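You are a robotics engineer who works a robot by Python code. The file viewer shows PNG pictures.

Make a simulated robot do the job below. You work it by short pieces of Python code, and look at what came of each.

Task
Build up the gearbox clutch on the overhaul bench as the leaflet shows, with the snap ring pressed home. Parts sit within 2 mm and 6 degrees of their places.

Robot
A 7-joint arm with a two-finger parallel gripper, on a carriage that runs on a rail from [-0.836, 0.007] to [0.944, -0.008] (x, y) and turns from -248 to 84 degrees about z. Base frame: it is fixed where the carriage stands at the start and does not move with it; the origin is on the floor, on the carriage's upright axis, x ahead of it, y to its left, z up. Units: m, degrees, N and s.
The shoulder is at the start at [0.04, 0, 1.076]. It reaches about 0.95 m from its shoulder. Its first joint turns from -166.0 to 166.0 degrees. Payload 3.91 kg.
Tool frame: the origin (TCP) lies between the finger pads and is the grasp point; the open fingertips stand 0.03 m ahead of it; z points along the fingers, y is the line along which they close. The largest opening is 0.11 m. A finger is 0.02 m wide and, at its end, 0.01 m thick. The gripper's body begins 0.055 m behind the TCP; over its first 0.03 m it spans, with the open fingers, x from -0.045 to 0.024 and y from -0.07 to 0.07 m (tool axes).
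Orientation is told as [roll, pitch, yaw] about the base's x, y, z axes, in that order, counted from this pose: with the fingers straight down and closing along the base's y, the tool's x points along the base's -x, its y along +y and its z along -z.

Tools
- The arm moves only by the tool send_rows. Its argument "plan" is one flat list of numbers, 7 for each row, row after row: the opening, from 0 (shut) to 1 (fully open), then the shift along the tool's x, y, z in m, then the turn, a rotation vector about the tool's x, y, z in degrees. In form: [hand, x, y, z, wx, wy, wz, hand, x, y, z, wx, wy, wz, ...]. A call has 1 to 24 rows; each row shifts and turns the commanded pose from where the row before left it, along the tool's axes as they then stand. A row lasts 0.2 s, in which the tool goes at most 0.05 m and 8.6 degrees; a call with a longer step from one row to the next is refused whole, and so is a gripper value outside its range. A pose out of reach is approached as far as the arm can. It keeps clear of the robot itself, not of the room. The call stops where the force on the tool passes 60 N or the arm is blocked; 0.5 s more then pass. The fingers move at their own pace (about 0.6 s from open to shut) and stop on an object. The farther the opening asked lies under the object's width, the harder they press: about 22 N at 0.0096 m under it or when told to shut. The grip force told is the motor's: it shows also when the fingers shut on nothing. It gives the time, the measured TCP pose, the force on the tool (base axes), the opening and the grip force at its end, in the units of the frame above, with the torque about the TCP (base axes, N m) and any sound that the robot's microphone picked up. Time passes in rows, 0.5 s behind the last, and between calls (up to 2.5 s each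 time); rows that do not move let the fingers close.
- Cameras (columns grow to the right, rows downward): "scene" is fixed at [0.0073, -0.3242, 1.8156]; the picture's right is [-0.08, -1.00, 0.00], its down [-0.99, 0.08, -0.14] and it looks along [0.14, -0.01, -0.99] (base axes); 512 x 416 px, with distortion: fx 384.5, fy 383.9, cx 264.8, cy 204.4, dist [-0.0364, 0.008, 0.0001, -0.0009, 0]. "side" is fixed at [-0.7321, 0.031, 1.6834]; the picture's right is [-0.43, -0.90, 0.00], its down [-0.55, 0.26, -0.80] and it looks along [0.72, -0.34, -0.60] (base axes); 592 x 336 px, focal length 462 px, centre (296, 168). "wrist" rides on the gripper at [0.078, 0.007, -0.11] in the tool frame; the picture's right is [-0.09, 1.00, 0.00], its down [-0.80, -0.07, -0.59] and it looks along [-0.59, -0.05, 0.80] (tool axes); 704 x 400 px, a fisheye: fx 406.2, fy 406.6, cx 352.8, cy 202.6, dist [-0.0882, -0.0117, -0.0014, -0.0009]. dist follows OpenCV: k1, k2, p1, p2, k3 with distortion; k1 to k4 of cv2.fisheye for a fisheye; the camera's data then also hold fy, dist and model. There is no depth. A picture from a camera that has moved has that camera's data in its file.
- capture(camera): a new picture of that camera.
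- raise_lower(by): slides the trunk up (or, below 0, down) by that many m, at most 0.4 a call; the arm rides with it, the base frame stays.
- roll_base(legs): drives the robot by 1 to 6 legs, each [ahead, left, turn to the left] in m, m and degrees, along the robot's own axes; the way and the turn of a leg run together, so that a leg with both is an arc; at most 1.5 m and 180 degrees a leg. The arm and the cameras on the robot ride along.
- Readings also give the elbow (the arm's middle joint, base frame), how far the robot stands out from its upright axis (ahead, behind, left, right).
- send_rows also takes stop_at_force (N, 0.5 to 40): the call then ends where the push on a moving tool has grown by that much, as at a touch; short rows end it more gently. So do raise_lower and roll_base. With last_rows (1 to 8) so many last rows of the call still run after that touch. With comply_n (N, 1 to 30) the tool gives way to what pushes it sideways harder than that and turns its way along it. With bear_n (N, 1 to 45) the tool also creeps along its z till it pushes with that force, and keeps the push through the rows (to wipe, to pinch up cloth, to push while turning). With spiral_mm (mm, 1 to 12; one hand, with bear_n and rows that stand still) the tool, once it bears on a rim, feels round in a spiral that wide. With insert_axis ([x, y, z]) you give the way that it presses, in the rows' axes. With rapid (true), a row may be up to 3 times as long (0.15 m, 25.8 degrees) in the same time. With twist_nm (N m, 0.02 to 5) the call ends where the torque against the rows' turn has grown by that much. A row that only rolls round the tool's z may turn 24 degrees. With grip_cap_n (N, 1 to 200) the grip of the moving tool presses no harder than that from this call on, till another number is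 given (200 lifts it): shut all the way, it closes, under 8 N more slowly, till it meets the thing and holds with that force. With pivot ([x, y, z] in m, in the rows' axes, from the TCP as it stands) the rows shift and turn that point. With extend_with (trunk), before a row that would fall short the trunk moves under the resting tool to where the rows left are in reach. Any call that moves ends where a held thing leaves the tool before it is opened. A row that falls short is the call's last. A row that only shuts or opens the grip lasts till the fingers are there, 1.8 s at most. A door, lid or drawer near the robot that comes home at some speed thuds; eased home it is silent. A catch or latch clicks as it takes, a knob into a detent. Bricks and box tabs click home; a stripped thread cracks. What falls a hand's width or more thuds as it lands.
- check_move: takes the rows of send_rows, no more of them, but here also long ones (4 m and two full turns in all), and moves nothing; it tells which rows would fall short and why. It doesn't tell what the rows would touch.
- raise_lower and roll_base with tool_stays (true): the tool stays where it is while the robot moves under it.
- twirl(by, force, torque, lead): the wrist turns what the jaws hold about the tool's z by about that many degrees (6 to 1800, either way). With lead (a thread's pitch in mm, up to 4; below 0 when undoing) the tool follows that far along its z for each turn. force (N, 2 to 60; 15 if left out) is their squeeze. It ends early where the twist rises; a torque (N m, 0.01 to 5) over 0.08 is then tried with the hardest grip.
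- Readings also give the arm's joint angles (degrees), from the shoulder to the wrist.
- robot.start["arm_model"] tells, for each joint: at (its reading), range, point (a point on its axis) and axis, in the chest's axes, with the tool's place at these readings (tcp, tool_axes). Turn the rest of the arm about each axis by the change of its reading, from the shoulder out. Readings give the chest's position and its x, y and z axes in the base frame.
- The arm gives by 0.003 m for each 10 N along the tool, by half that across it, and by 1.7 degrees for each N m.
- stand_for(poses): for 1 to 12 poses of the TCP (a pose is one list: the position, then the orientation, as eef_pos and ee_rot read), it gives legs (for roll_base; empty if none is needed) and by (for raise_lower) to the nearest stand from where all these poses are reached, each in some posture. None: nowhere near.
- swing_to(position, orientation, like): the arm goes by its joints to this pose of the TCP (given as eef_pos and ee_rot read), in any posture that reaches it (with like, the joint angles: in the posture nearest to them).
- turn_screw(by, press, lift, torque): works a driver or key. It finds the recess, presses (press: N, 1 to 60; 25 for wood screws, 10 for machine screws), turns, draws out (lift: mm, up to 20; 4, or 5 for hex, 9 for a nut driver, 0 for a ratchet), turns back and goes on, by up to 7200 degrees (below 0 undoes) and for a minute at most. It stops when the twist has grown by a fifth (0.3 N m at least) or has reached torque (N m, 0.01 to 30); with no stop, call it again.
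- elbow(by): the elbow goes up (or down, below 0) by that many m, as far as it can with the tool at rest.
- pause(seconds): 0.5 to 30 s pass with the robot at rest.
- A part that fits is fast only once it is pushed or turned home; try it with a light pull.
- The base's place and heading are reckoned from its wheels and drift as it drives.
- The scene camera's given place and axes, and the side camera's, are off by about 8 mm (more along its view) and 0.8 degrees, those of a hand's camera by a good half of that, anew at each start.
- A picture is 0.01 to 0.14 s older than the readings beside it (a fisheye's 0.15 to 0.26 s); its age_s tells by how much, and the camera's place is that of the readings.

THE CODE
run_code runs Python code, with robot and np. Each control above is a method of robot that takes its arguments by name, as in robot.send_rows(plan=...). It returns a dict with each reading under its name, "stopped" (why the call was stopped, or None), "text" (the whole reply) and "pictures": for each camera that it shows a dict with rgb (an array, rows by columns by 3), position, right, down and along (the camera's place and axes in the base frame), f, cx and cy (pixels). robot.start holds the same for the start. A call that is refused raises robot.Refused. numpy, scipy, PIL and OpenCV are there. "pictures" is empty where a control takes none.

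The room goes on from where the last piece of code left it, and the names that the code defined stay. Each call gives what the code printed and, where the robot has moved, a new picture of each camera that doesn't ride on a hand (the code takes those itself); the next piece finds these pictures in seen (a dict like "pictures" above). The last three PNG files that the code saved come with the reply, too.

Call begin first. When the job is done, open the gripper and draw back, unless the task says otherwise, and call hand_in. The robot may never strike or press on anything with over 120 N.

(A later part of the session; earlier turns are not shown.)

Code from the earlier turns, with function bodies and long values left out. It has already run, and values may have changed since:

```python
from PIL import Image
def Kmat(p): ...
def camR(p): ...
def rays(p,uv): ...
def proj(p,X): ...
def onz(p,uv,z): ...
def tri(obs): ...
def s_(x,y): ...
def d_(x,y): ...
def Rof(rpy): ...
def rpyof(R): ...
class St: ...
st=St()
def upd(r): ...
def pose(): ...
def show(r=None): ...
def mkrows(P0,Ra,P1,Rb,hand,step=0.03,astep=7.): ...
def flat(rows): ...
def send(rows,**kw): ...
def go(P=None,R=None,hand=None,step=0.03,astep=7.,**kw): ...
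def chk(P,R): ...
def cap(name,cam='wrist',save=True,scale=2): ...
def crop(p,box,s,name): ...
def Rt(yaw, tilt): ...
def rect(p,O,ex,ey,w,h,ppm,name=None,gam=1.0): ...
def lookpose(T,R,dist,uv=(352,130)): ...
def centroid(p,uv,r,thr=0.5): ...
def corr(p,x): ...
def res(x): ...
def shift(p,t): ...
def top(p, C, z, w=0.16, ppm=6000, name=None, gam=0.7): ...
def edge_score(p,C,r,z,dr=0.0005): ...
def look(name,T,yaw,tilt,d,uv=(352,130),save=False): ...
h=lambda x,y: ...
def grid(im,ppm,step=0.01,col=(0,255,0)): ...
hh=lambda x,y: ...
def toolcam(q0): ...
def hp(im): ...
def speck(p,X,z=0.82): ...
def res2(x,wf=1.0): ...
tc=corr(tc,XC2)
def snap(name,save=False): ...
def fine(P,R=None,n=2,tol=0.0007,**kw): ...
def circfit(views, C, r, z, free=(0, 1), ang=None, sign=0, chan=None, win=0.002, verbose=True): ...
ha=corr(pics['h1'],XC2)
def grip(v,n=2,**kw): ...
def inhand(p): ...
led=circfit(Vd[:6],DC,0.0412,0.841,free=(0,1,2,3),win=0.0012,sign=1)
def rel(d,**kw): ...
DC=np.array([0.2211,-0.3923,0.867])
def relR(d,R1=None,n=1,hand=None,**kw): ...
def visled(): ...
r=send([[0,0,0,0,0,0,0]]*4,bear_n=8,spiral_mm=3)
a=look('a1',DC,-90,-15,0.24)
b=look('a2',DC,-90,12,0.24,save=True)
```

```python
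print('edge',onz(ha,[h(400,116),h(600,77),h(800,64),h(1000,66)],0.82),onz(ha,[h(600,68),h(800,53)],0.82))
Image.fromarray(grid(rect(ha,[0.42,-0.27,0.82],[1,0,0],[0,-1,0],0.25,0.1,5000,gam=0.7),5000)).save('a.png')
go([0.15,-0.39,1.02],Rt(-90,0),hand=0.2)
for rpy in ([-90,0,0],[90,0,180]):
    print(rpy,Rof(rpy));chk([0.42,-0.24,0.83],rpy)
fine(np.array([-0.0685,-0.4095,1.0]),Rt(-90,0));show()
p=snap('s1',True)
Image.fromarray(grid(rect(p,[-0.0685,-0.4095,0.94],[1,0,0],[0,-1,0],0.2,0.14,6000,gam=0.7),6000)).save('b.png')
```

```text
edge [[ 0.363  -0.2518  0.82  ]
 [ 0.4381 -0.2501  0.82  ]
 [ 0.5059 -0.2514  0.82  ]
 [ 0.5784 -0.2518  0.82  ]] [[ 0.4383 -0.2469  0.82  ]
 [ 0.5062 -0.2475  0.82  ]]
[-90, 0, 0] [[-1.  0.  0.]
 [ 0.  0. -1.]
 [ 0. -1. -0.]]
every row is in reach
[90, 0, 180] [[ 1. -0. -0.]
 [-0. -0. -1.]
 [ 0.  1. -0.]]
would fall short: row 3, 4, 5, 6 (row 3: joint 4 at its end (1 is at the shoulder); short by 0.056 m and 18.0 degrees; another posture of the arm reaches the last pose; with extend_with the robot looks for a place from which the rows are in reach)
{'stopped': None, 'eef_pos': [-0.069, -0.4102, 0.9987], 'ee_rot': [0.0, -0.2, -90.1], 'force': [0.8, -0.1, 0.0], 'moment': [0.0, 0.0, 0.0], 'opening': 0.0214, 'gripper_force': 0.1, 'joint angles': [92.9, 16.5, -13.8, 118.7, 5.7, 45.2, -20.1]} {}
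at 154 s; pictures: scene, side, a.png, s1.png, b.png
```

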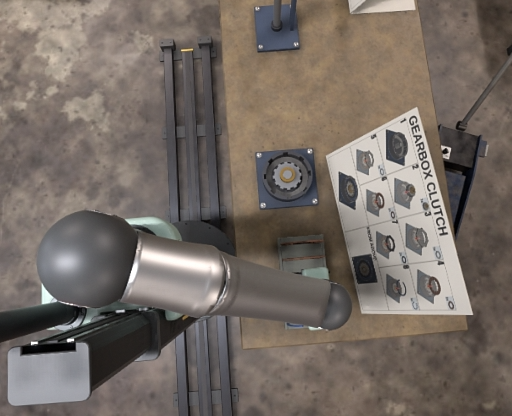

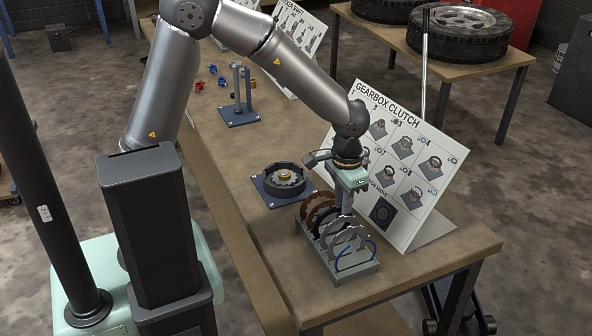

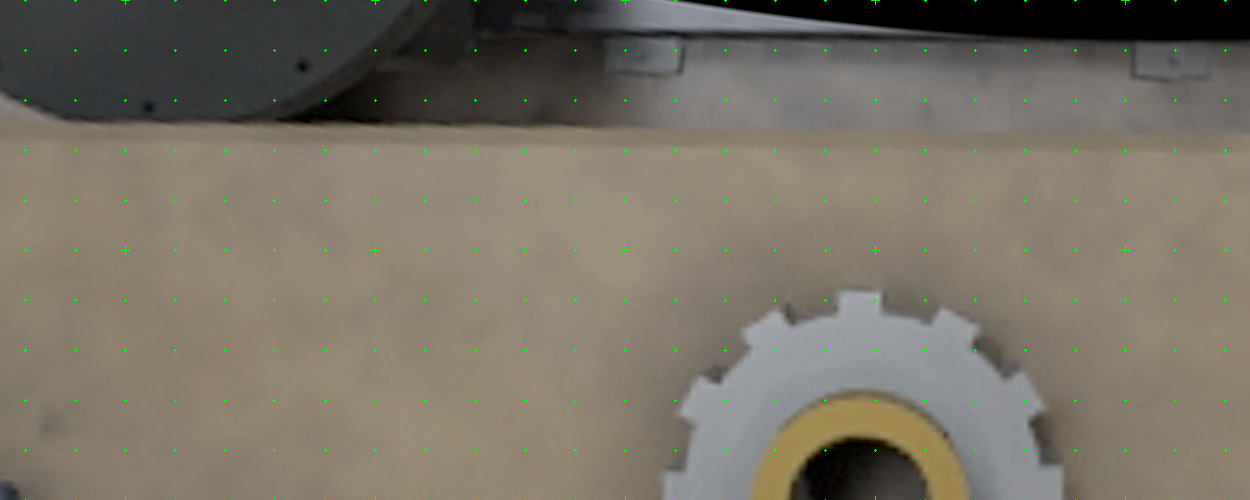

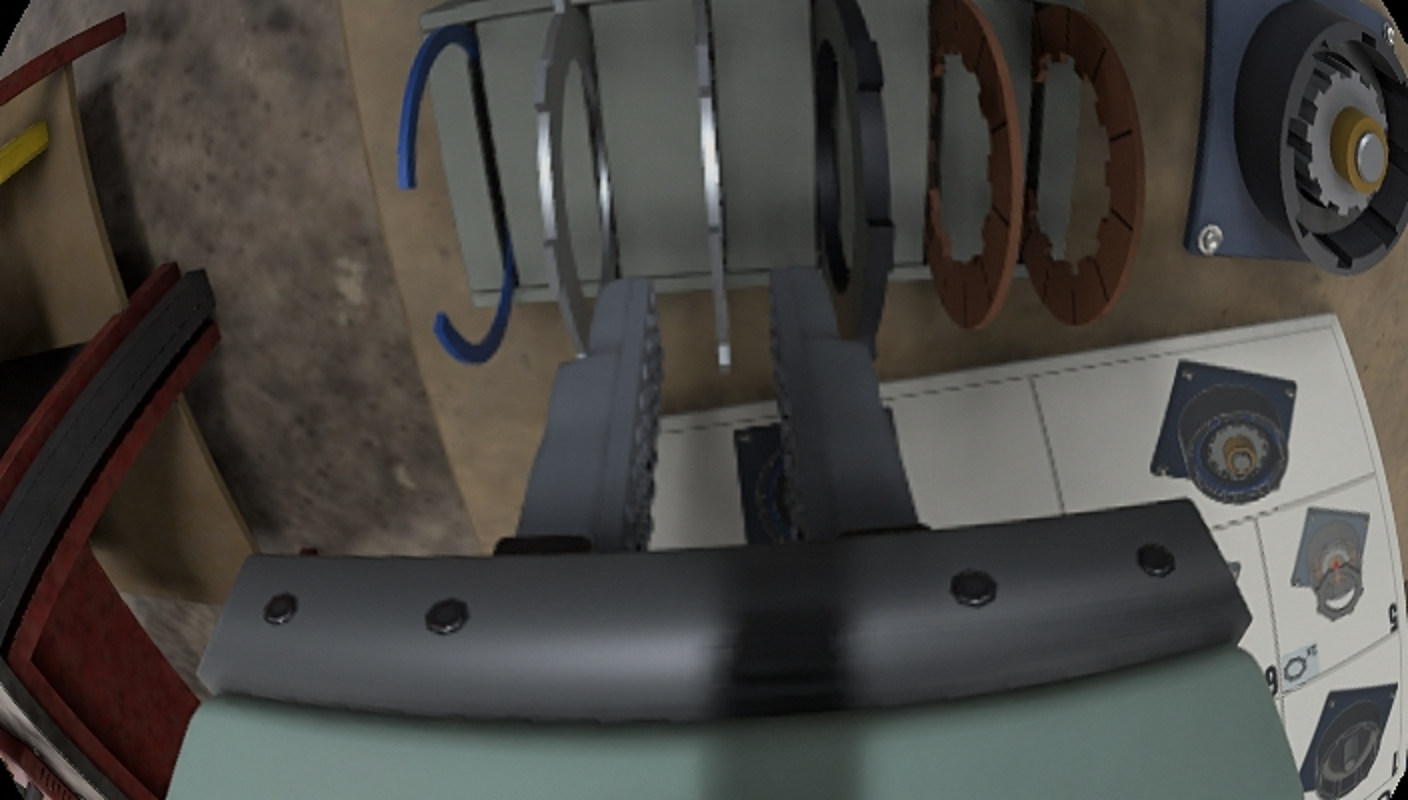

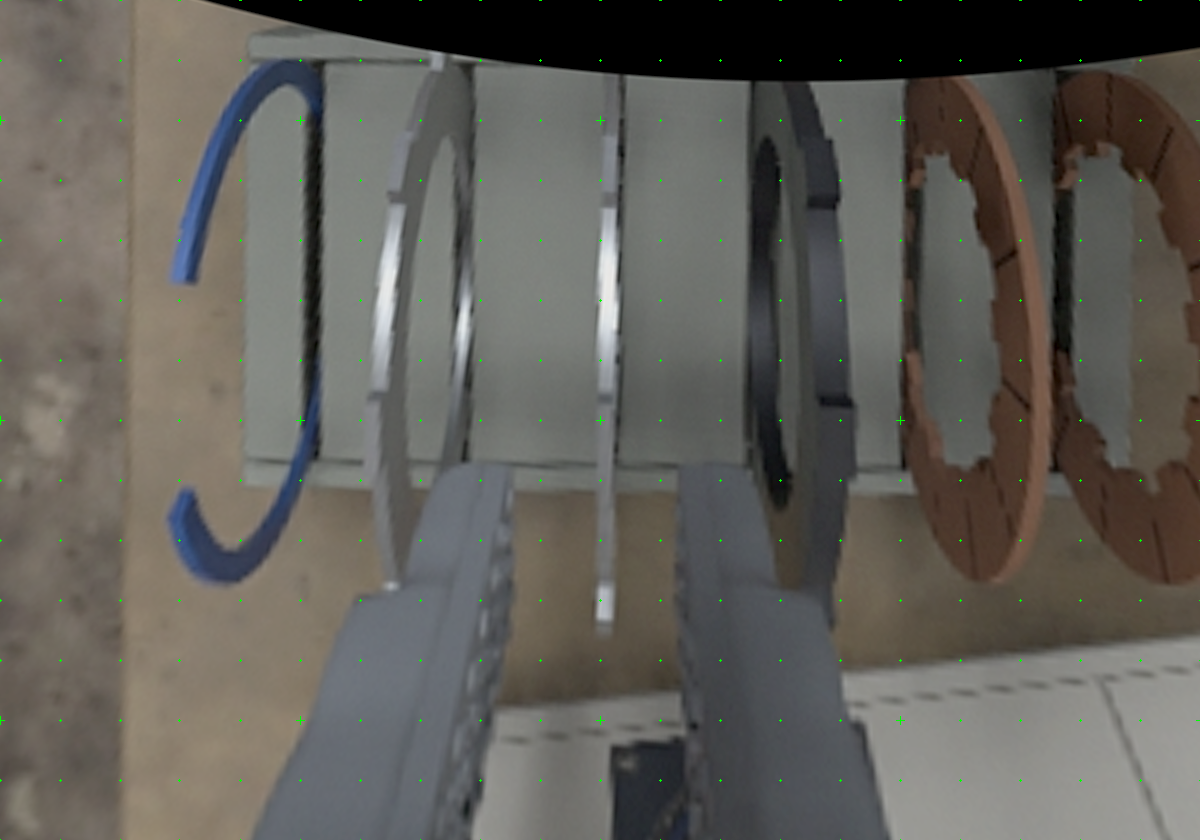

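```python
RY=-90.45
def toolpts(p,uv,ztool):
    q=inhand(p);return onz(q,uv,-ztool)
r=fine(np.array([-0.0675,-0.4095,0.982]),Rt(RY,0),hand=0.16,step=0.01,stop_at_force=4)
r=go([-0.0675,-0.4095,0.954],Rt(RY,0),step=0.005,stop_at_force=3);show()
p=snap('s2');show()
crop(p,(272,60,442,290),5,'a')
Image.fromarray(grid(rect(inhand(p),[0,0,-0.015],[0,1,0],[1,0,0],0.06,0.1,10000,gam=0.7),10000,0.005)).save('b.png')
```

```text
{'stopped': None, 'eef_pos': [-0.0672, -0.4082, 0.9529], 'ee_rot': [0.0, -0.2, -90.1], 'force': [0.3, -0.2, -0.1], 'moment': [0.03, 0.01, -0.01], 'opening': 0.0176, 'gripper_force': 0.1, 'joint angles': [93.4, 21.1, -13.1, 121.1, 7.9, 38.3, -21.8]} {}
{'stopped': None, 'eef_pos': [-0.0673, -0.4082, 0.9532], 'ee_rot': [0.0, -0.3, -90.1], 'force': [-0.5, -0.2, 0.1], 'moment': [-0.01, -0.02, -0.02], 'opening': 0.0176, 'gripper_force': 0.0, 'joint angles': [93.4, 21.1, -13.1, 121.1, 7.8, 38.3, -21.8]} {}
at 159 s; pictures: scene, side, a.png, b.png
```

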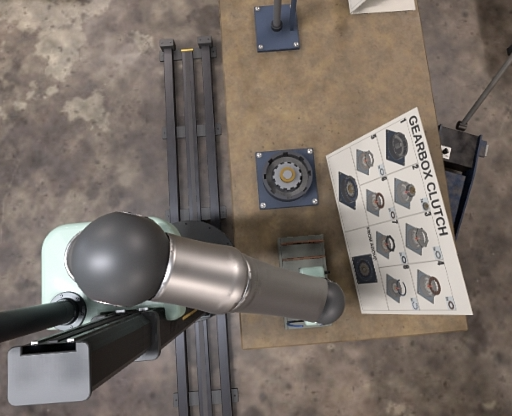

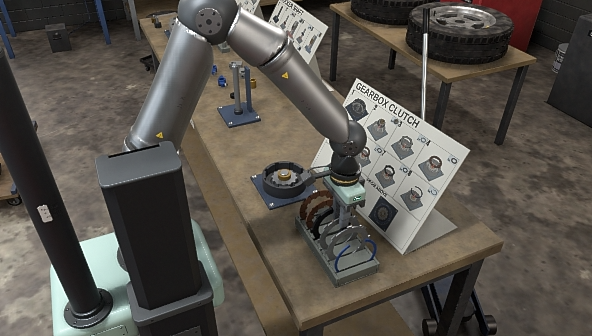

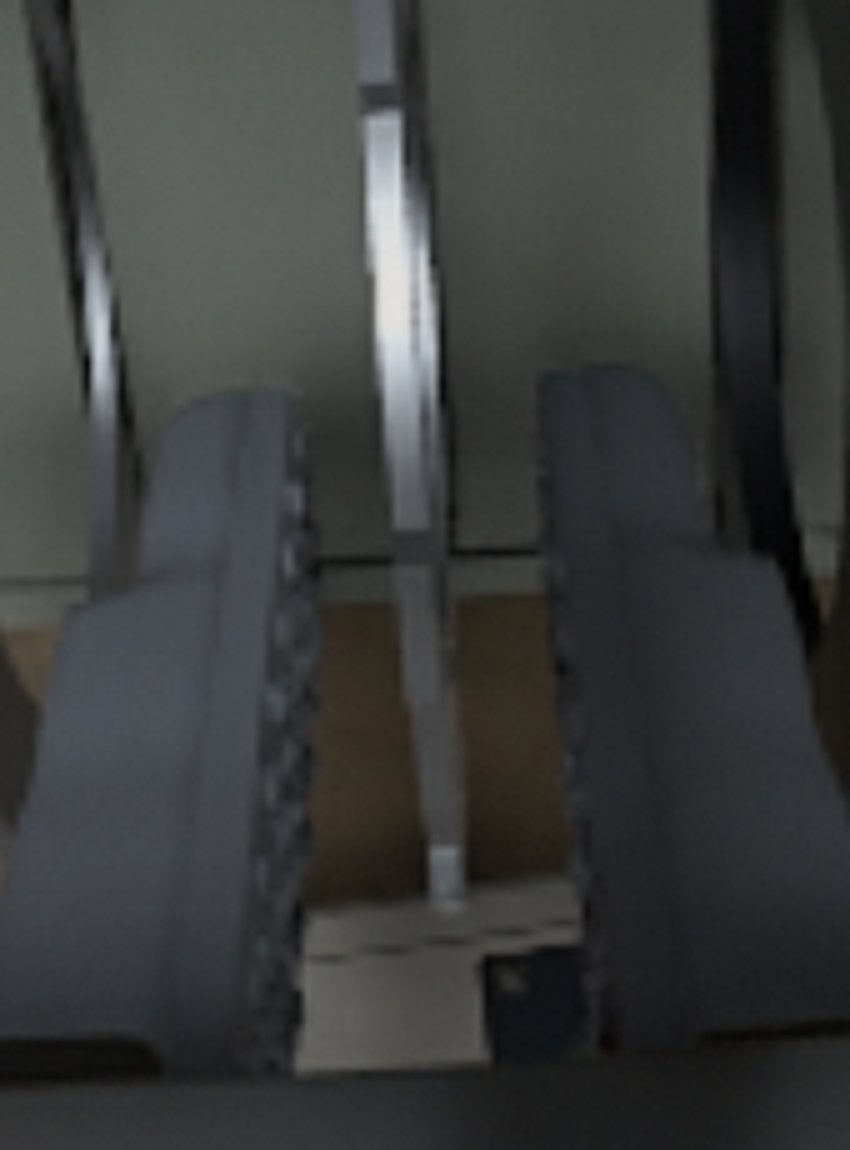

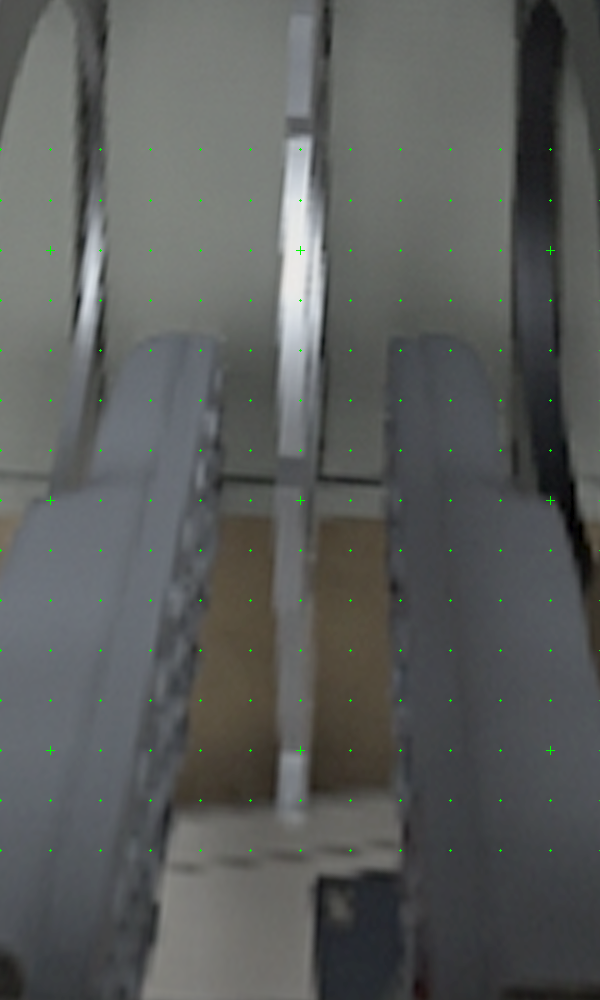

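```python
relR([-0.0008,-0.0005,0],Rt(RY,0))
grip(0.08);grip(0.0);show()
r=relR([0,0,0.04],n=10,stop_at_force=6);show()
if not r['stopped']:
    relR([0,0,0.12],n=6);upd(robot.pause(seconds=1));show()
p=snap('s3',True)
```

```text
{'stopped': None, 'eef_pos': [-0.0681, -0.4087, 0.9535], 'ee_rot': [0.1, 0.3, -90.6], 'force': [0.2, -0.2, 0.2], 'moment': [-0.01, -0.02, -0.01], 'opening': 0.0022, 'gripper_force': 22.4, 'joint angles': [93.4, 21.3, -13.3, 120.7, 7.8, 39.0, -21.3]} {}
{'stopped': None, 'eef_pos': [-0.0688, -0.4091, 0.9938], 'ee_rot': [0.1, 0.3, -90.6], 'force': [0.1, -0.8, -1.2], 'moment': [-0.01, 0.01, 0.03], 'opening': 0.0022, 'gripper_force': 22.0, 'joint angles': [92.1, 17.1, -14.6, 118.9, 6.1, 44.9, -19.8]} {}
{'stopped': None, 'eef_pos': [-0.069, -0.4098, 1.1126], 'ee_rot': [0.1, 0.3, -90.6], 'force': [0.5, 0.2, -1.4], 'moment': [-0.02, 0.0, 0.01], 'opening': 0.0022, 'gripper_force': 21.9, 'joint angles': [89.7, 7.7, -16.7, 109.5, 2.5, 63.4, -16.8]} {}
at 166 s; pictures: scene, side, s3.png
```

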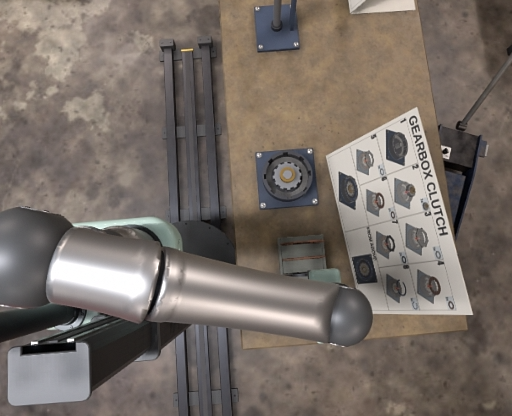

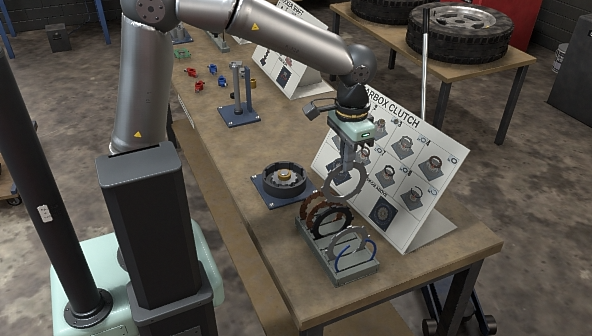

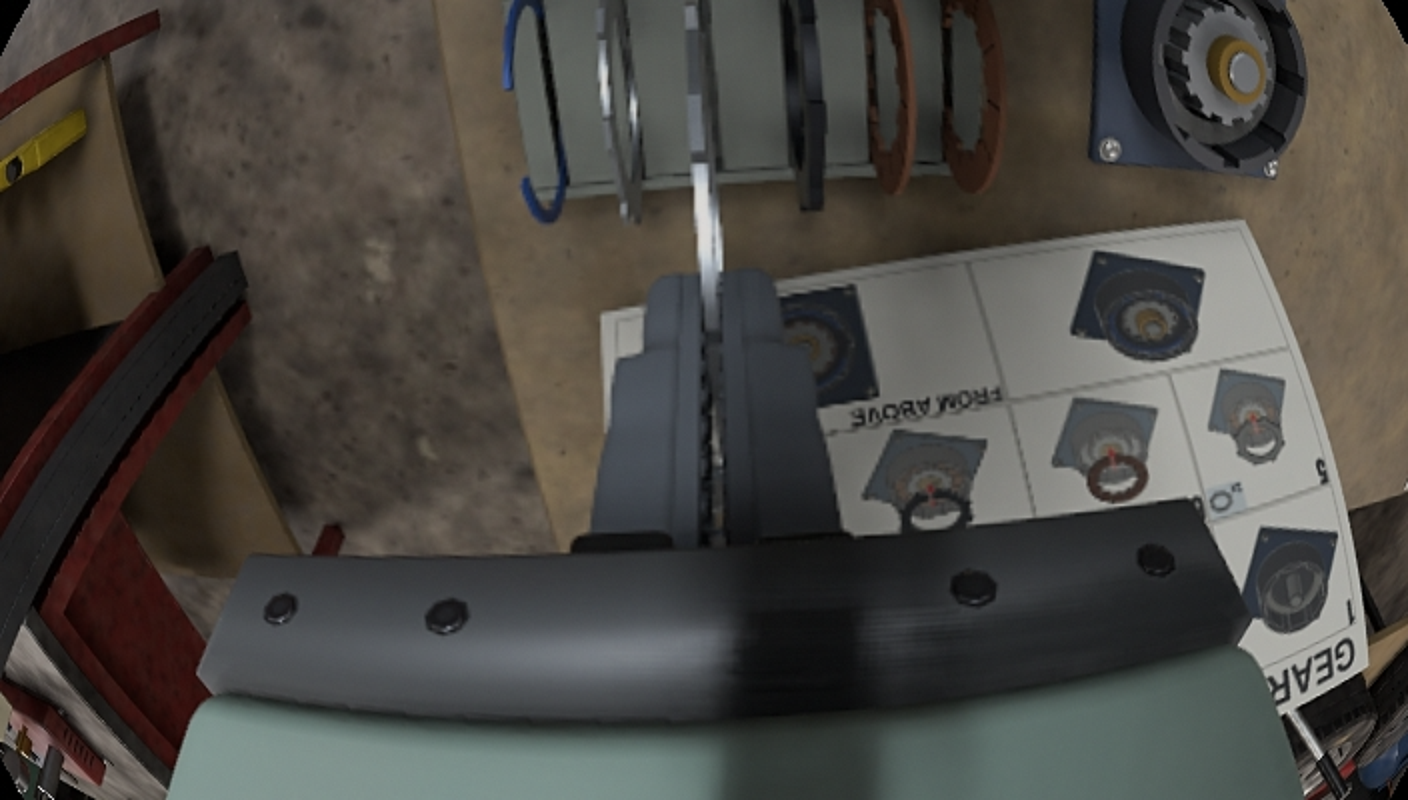

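```python
go([0.40,-0.36,1.11],Rt(-45,0),step=0.025,astep=5);show()
go([0.42,-0.33,1.08],Rt(0,0),step=0.025,astep=5);show()
chk([0.42,-0.21,0.93],[-90,0,0])
go([0.42,-0.27,1.02],[-45,0,0],step=0.02,astep=5);show();print(st.r['elbow'])
```

```text
{'stopped': None, 'eef_pos': [0.4013, -0.358, 1.1076], 'ee_rot': [0.0, -0.4, -45.1], 'force': [0.5, 0.7, -0.7], 'moment': [0.0, -0.03, -0.01], 'opening': 0.0021, 'gripper_force': 21.8, 'joint angles': [55.5, 20.0, 13.6, 94.1, -5.1, 66.3, 4.5]} {}
{'stopped': None, 'eef_pos': [0.4183, -0.3306, 1.0805], 'ee_rot': [0.1, 0.2, 0.2], 'force': [-0.6, 1.1, -0.2], 'moment': [-0.03, 0.0, 0.01], 'opening': 0.0021, 'gripper_force': 22.1, 'joint angles': [59.3, 21.5, 23.1, 97.7, -9.4, 62.9, -33.5]} {}
every row is in reach
{'stopped': None, 'eef_pos': [0.4215, -0.2677, 1.0193], 'ee_rot': [-44.9, 0.3, 0.1], 'force': [0.9, 0.0, -1.3], 'moment': [0.05, 0.02, 0.02], 'opening': 0.0022, 'gripper_force': 21.2, 'joint angles': [26.9, 17.9, 10.2, 124.7, -70.9, 49.0, 37.3]} {}
[0.1798, -0.0626, 1.4246]
at 176 s; pictures: scene, side
```

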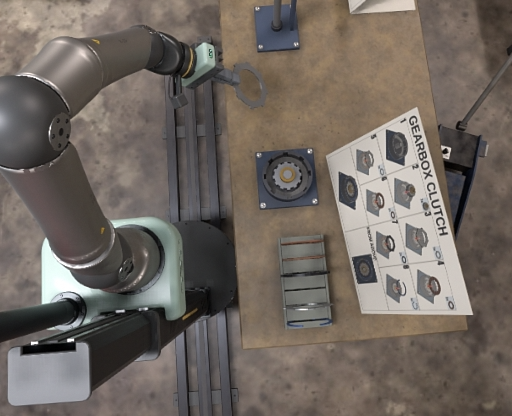

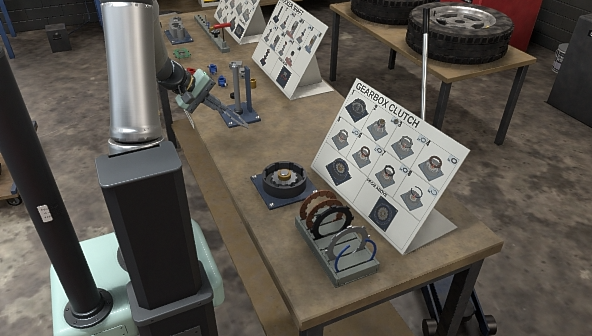

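```python
go([0.42,-0.21,0.93],[-89,0,0],step=0.02,astep=5);show();print(st.r['elbow'])
chk([0.42,-0.21,0.82],[-89,0,0])
r=go([0.42,-0.21,0.85],[-89,0,0],step=0.01,stop_at_force=4);show();print(st.r['elbow'])
p=snap('s4',True)
```

```text
{'stopped': None, 'eef_pos': [0.4213, -0.212, 0.9306], 'ee_rot': [-88.9, 0.3, -0.2], 'force': [0.1, -0.6, -0.5], 'moment': [0.09, -0.02, -0.02], 'opening': 0.0022, 'gripper_force': 21.7, 'joint angles': [4.4, 50.2, 3.9, 125.4, -91.8, 91.8, 85.2]} {}
[0.3547, -0.0216, 1.2939]
every row is in reach
{'stopped': None, 'eef_pos': [0.4194, -0.2109, 0.8497], 'ee_rot': [-89.2, -0.3, 0.1], 'force': [-1.1, -0.4, -1.2], 'moment': [0.05, 0.01, 0.0], 'opening': 0.0022, 'gripper_force': 21.8, 'joint angles': [3.9, 63.5, 3.2, 119.2, -92.5, 92.1, 92.8]} {}
[0.3959, -0.0202, 1.2132]
at 182 s; pictures: scene, side, s4.png
```

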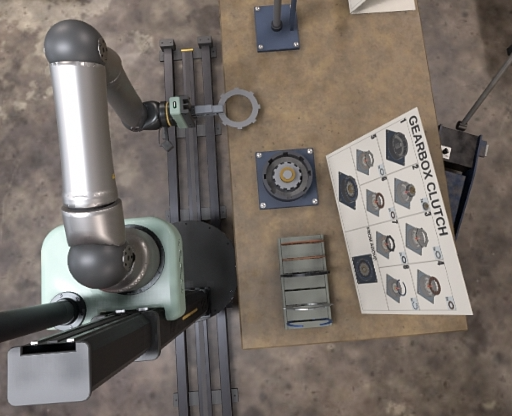

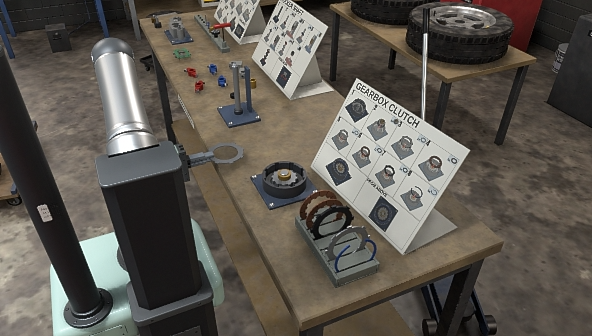

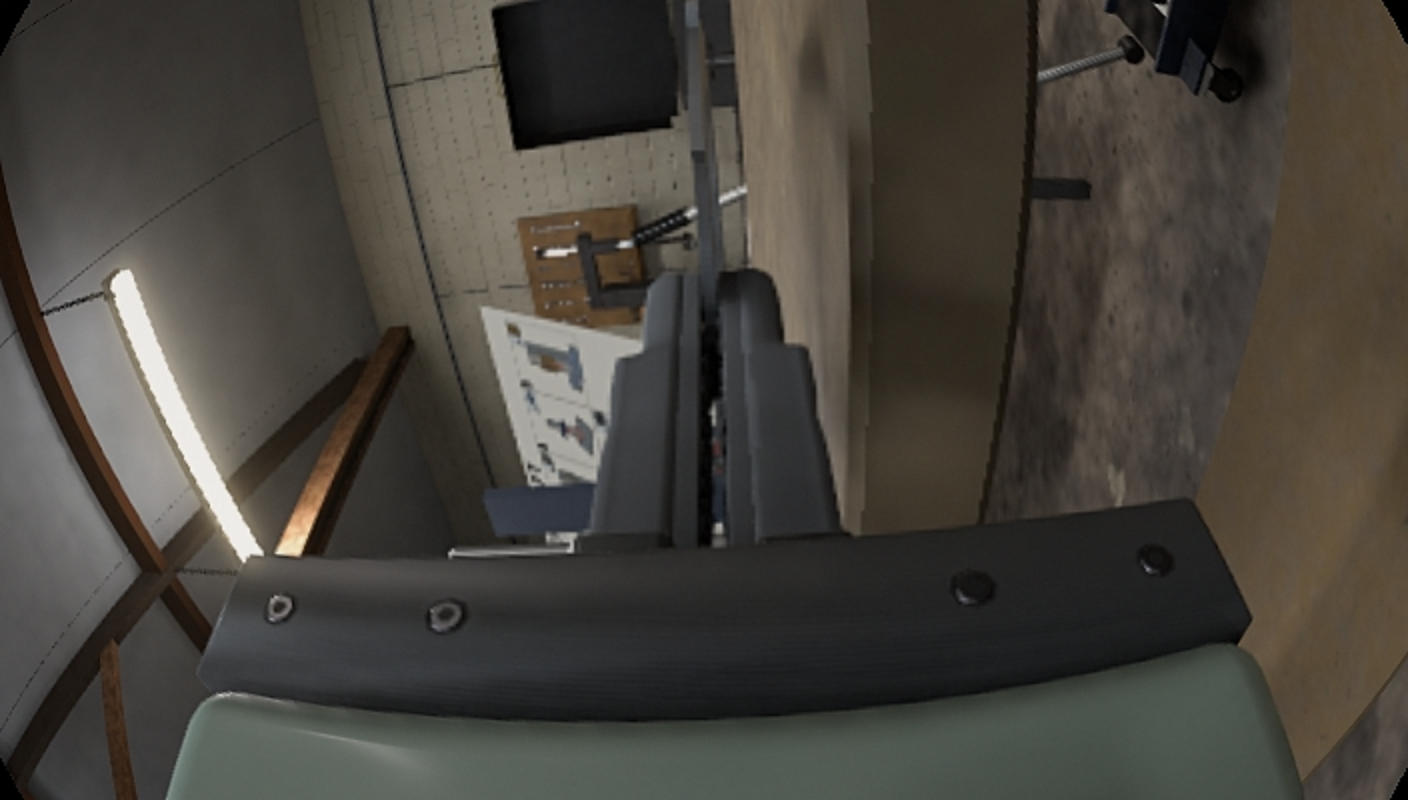

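```python
r=go([0.42,-0.211,0.83],[-89.3,0,-0.4],step=0.005,stop_at_force=3);show()
r=go([0.42,-0.211,0.8215],[-89.3,0,-0.4],step=0.001,stop_at_force=2.5);show()
upd(robot.pause(seconds=0.5));show()
p=snap('s5');crop(p,(272,0,492,280),4,'a')
```

```text
{'stopped': None, 'eef_pos': [0.4187, -0.2099, 0.8315], 'ee_rot': [-89.1, -0.3, -0.4], 'force': [-0.3, -1.0, -1.4], 'moment': [0.05, 0.01, 0.04], 'opening': 0.0022, 'gripper_force': 22.1, 'joint angles': [4.5, 66.4, 3.7, 117.1, -92.5, 92.6, 93.6]} {}
STOP stopped in row 11: the force on the tool changed by as much as was asked; the commanded pose now lies on the row's line, as far along as the tool got
{'stopped': "stopped in row 11: the force on the tool changed by as much as was asked; the commanded pose now lies on the row's line, as far along as the tool got", 'eef_pos': [0.4191, -0.2119, 0.8216], 'ee_rot': [-89.8, -0.1, -0.4], 'force': [-0.5, 0.5, 0.1], 'moment': [-0.07, -0.05, -0.06], 'opening': 0.0022, 'gripper_force': 21.8, 'joint angles': [4.2, 68.3, 3.1, 115.6, -92.4, 92.9, 93.8]} {}
{'stopped': None, 'eef_pos': [0.4191, -0.2119, 0.8216], 'ee_rot': [-89.8, -0.1, -0.4], 'force': [-0.1, -1.0, 0.6], 'moment': [-0.03, 0.0, 0.02], 'opening': 0.0022, 'gripper_force': 21.7, 'joint angles': [4.2, 68.3, 3.2, 115.6, -92.4, 92.9, 93.8]} {}
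at 187 s; pictures: scene, side, a.png
```

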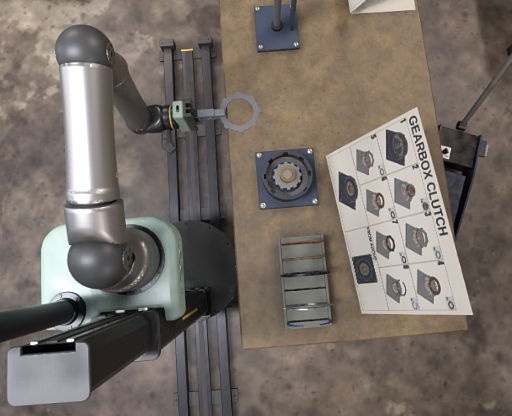

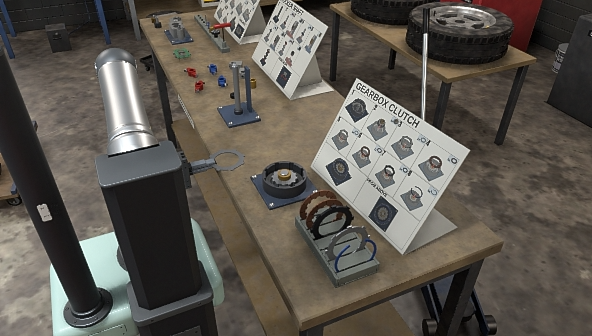

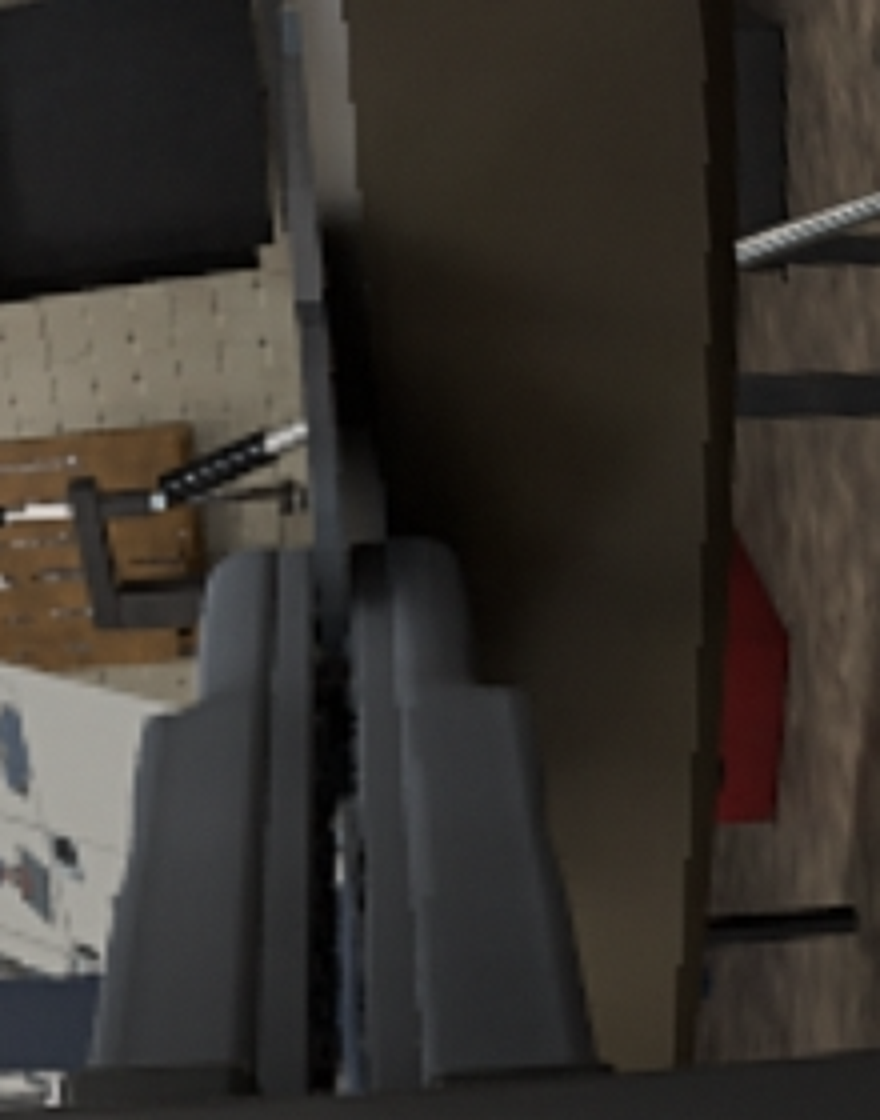

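```python
grip(0.15,3);show()
relR([0,0.035,0],n=4,stop_at_force=4);show()
go([0.42,-0.18,0.93],[-90,0,0],step=0.03)
go([0.42,-0.27,1.0],[-45,0,0])
go([0.42,-0.29,0.98],[0,0,0]);show()
PC=np.array([0.42,-0.282,0.823])
a=look('p1',PC,0,-10,0.26,uv=(352,115),save=True);show()
c=circfit([a],PC,0.039,0.823,free=(0,1,3),win=0.004,chan=[-1,0,1],sign=1)
Image.fromarray(grid(top(a,c,0.823,0.14,7000),7000)).save('a.png')
```

```text
{'stopped': None, 'eef_pos': [0.4192, -0.2119, 0.8218], 'ee_rot': [-89.5, 0.4, -0.4], 'force': [-0.7, 0.1, 0.2], 'moment': [-0.01, 0.02, 0.04], 'opening': 0.0159, 'gripper_force': 0.0, 'joint angles': [4.2, 68.1, 3.2, 115.7, -92.5, 92.7, 93.4]} {}
{'stopped': None, 'eef_pos': [0.4215, -0.1756, 0.8232], 'ee_rot': [-89.5, 0.3, -0.3], 'force': [-1.0, -0.3, 0.1], 'moment': [-0.03, 0.01, -0.02], 'opening': 0.0159, 'gripper_force': 0.2, 'joint angles': [1.1, 68.1, 5.5, 115.5, -88.4, 94.6, 93.3]} {}
{'stopped': None, 'eef_pos': [0.4197, -0.2902, 0.9804], 'ee_rot': [0.3, -0.4, -0.2], 'force': [-0.5, -1.0, -0.8], 'moment': [-0.01, -0.03, 0.06], 'opening': 0.0159, 'gripper_force': 0.0, 'joint angles': [62.6, 27.5, 31.1, 109.5, -18.1, 47.7, -21.9]} {}
p1 [ 0.4144 -0.2787  0.9544]
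{'stopped': None, 'eef_pos': [0.4134, -0.279, 0.9545], 'ee_rot': [-0.4, 10.4, -0.2], 'force': [0.0, 1.4, -1.0], 'moment': [0.0, -0.01, 0.04], 'opening': 0.0159, 'gripper_force': 0.1, 'joint angles': [55.0, 32.0, 26.8, 106.8, -23.7, 55.5, -15.1]} {}
circle [ 0.4182 -0.2821  0.823   0.0382] mad 0.13 96
at 197 s; pictures: scene, side, p1.png, a.png
```

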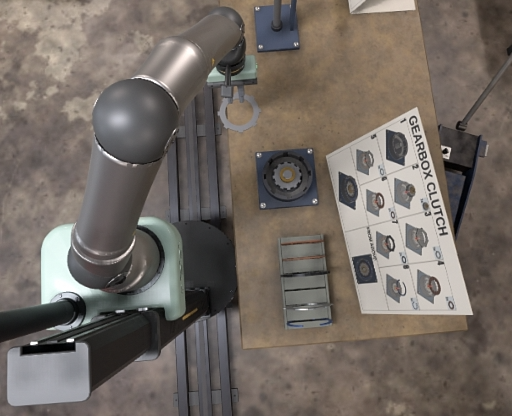

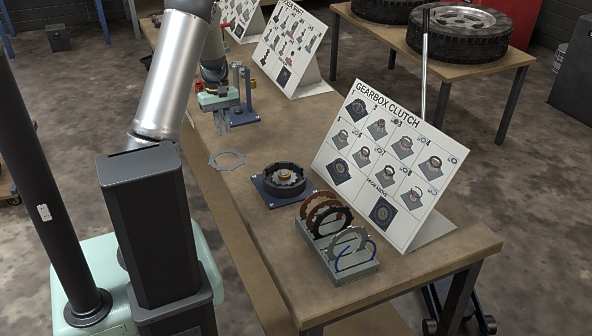

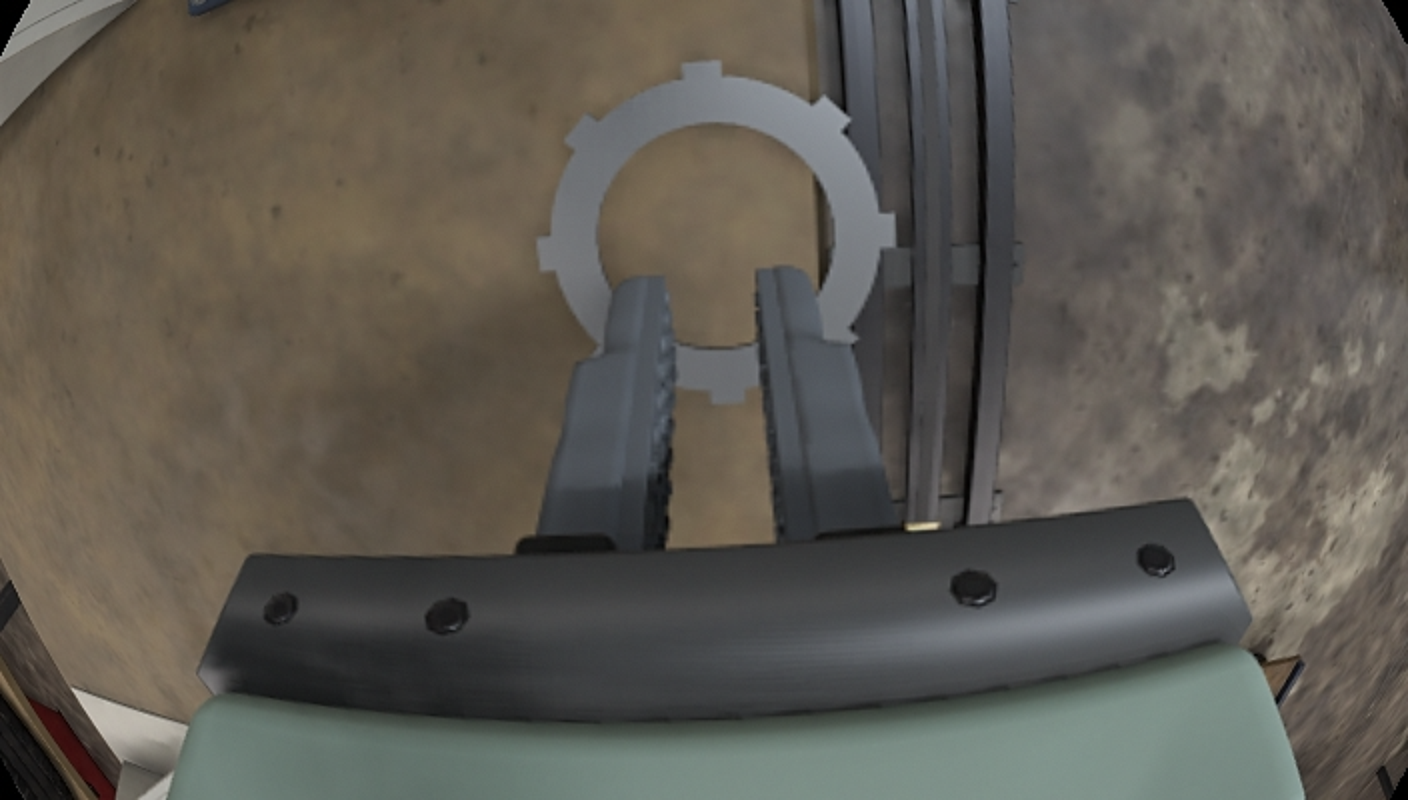

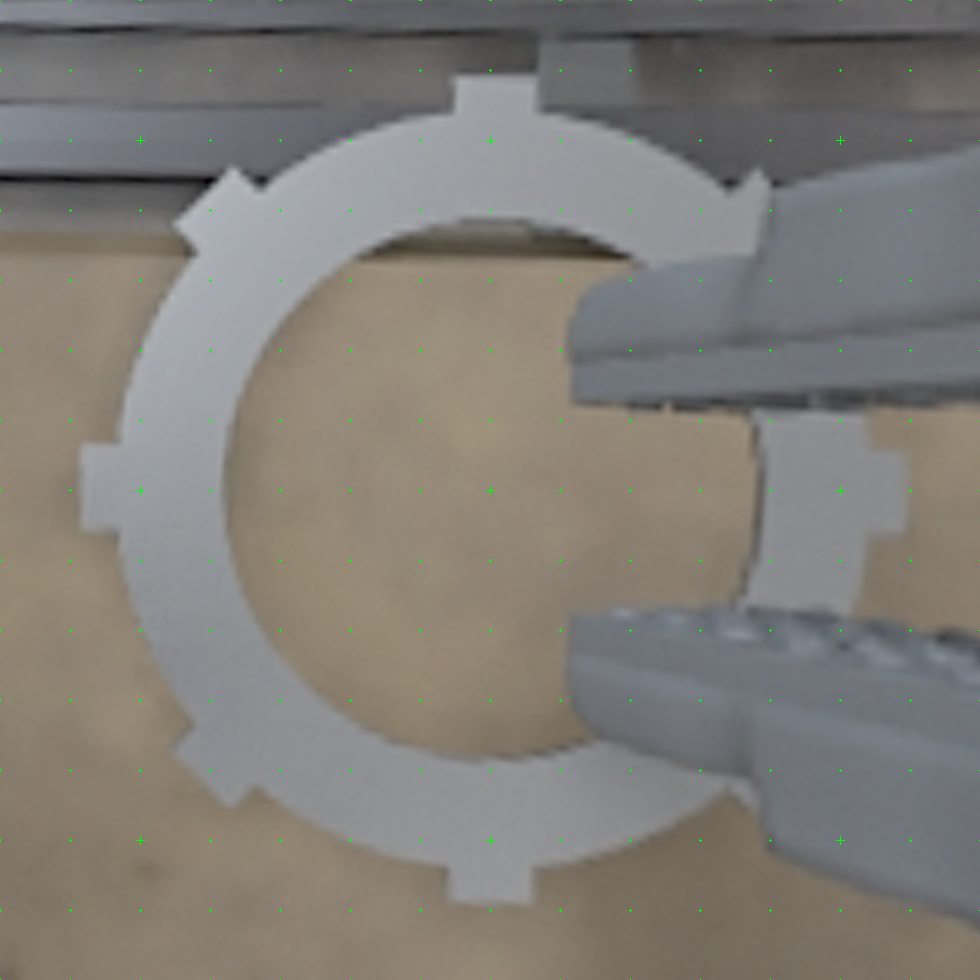

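```python
PC=c[:3].copy();pa=-0.5
def rimpose(C,ang,rm,z): 
    return np.array([C[0]+rm*np.cos(np.radians(ang)),C[1]+rm*np.sin(np.radians(ang)),z])
go(rimpose(PC,pa,0.0481,0.93),Rt(-90+pa,0),hand=0.30)
fine(rimpose(PC,pa,0.0481,0.87),Rt(-90+pa,0),step=0.01,stop_at_force=4);show()
p=snap('p2',True)
c=circfit([p],PC,0.0385,0.823,free=(0,1,3),win=0.003,chan=[-1,0,1],sign=1,ang=np.arange(60,300,3.))
Image.fromarray(grid(top(p,c,0.823,0.14,7000),7000)).save('a.png')
```

```text
{'stopped': None, 'eef_pos': [0.4675, -0.2811, 0.8701], 'ee_rot': [0.2, 0.3, -90.3], 'force': [-0.4, -0.4, 0.7], 'moment': [0.0, 0.04, -0.02], 'opening': 0.0332, 'gripper_force': 0.1, 'joint angles': [38.3, 39.8, 6.4, 105.0, -6.5, 35.6, 62.2]} {}
circle [ 0.4197 -0.2804  0.823   0.0375] mad 0.16 67
at 205 s; pictures: scene, side, p2.png, a.png
```

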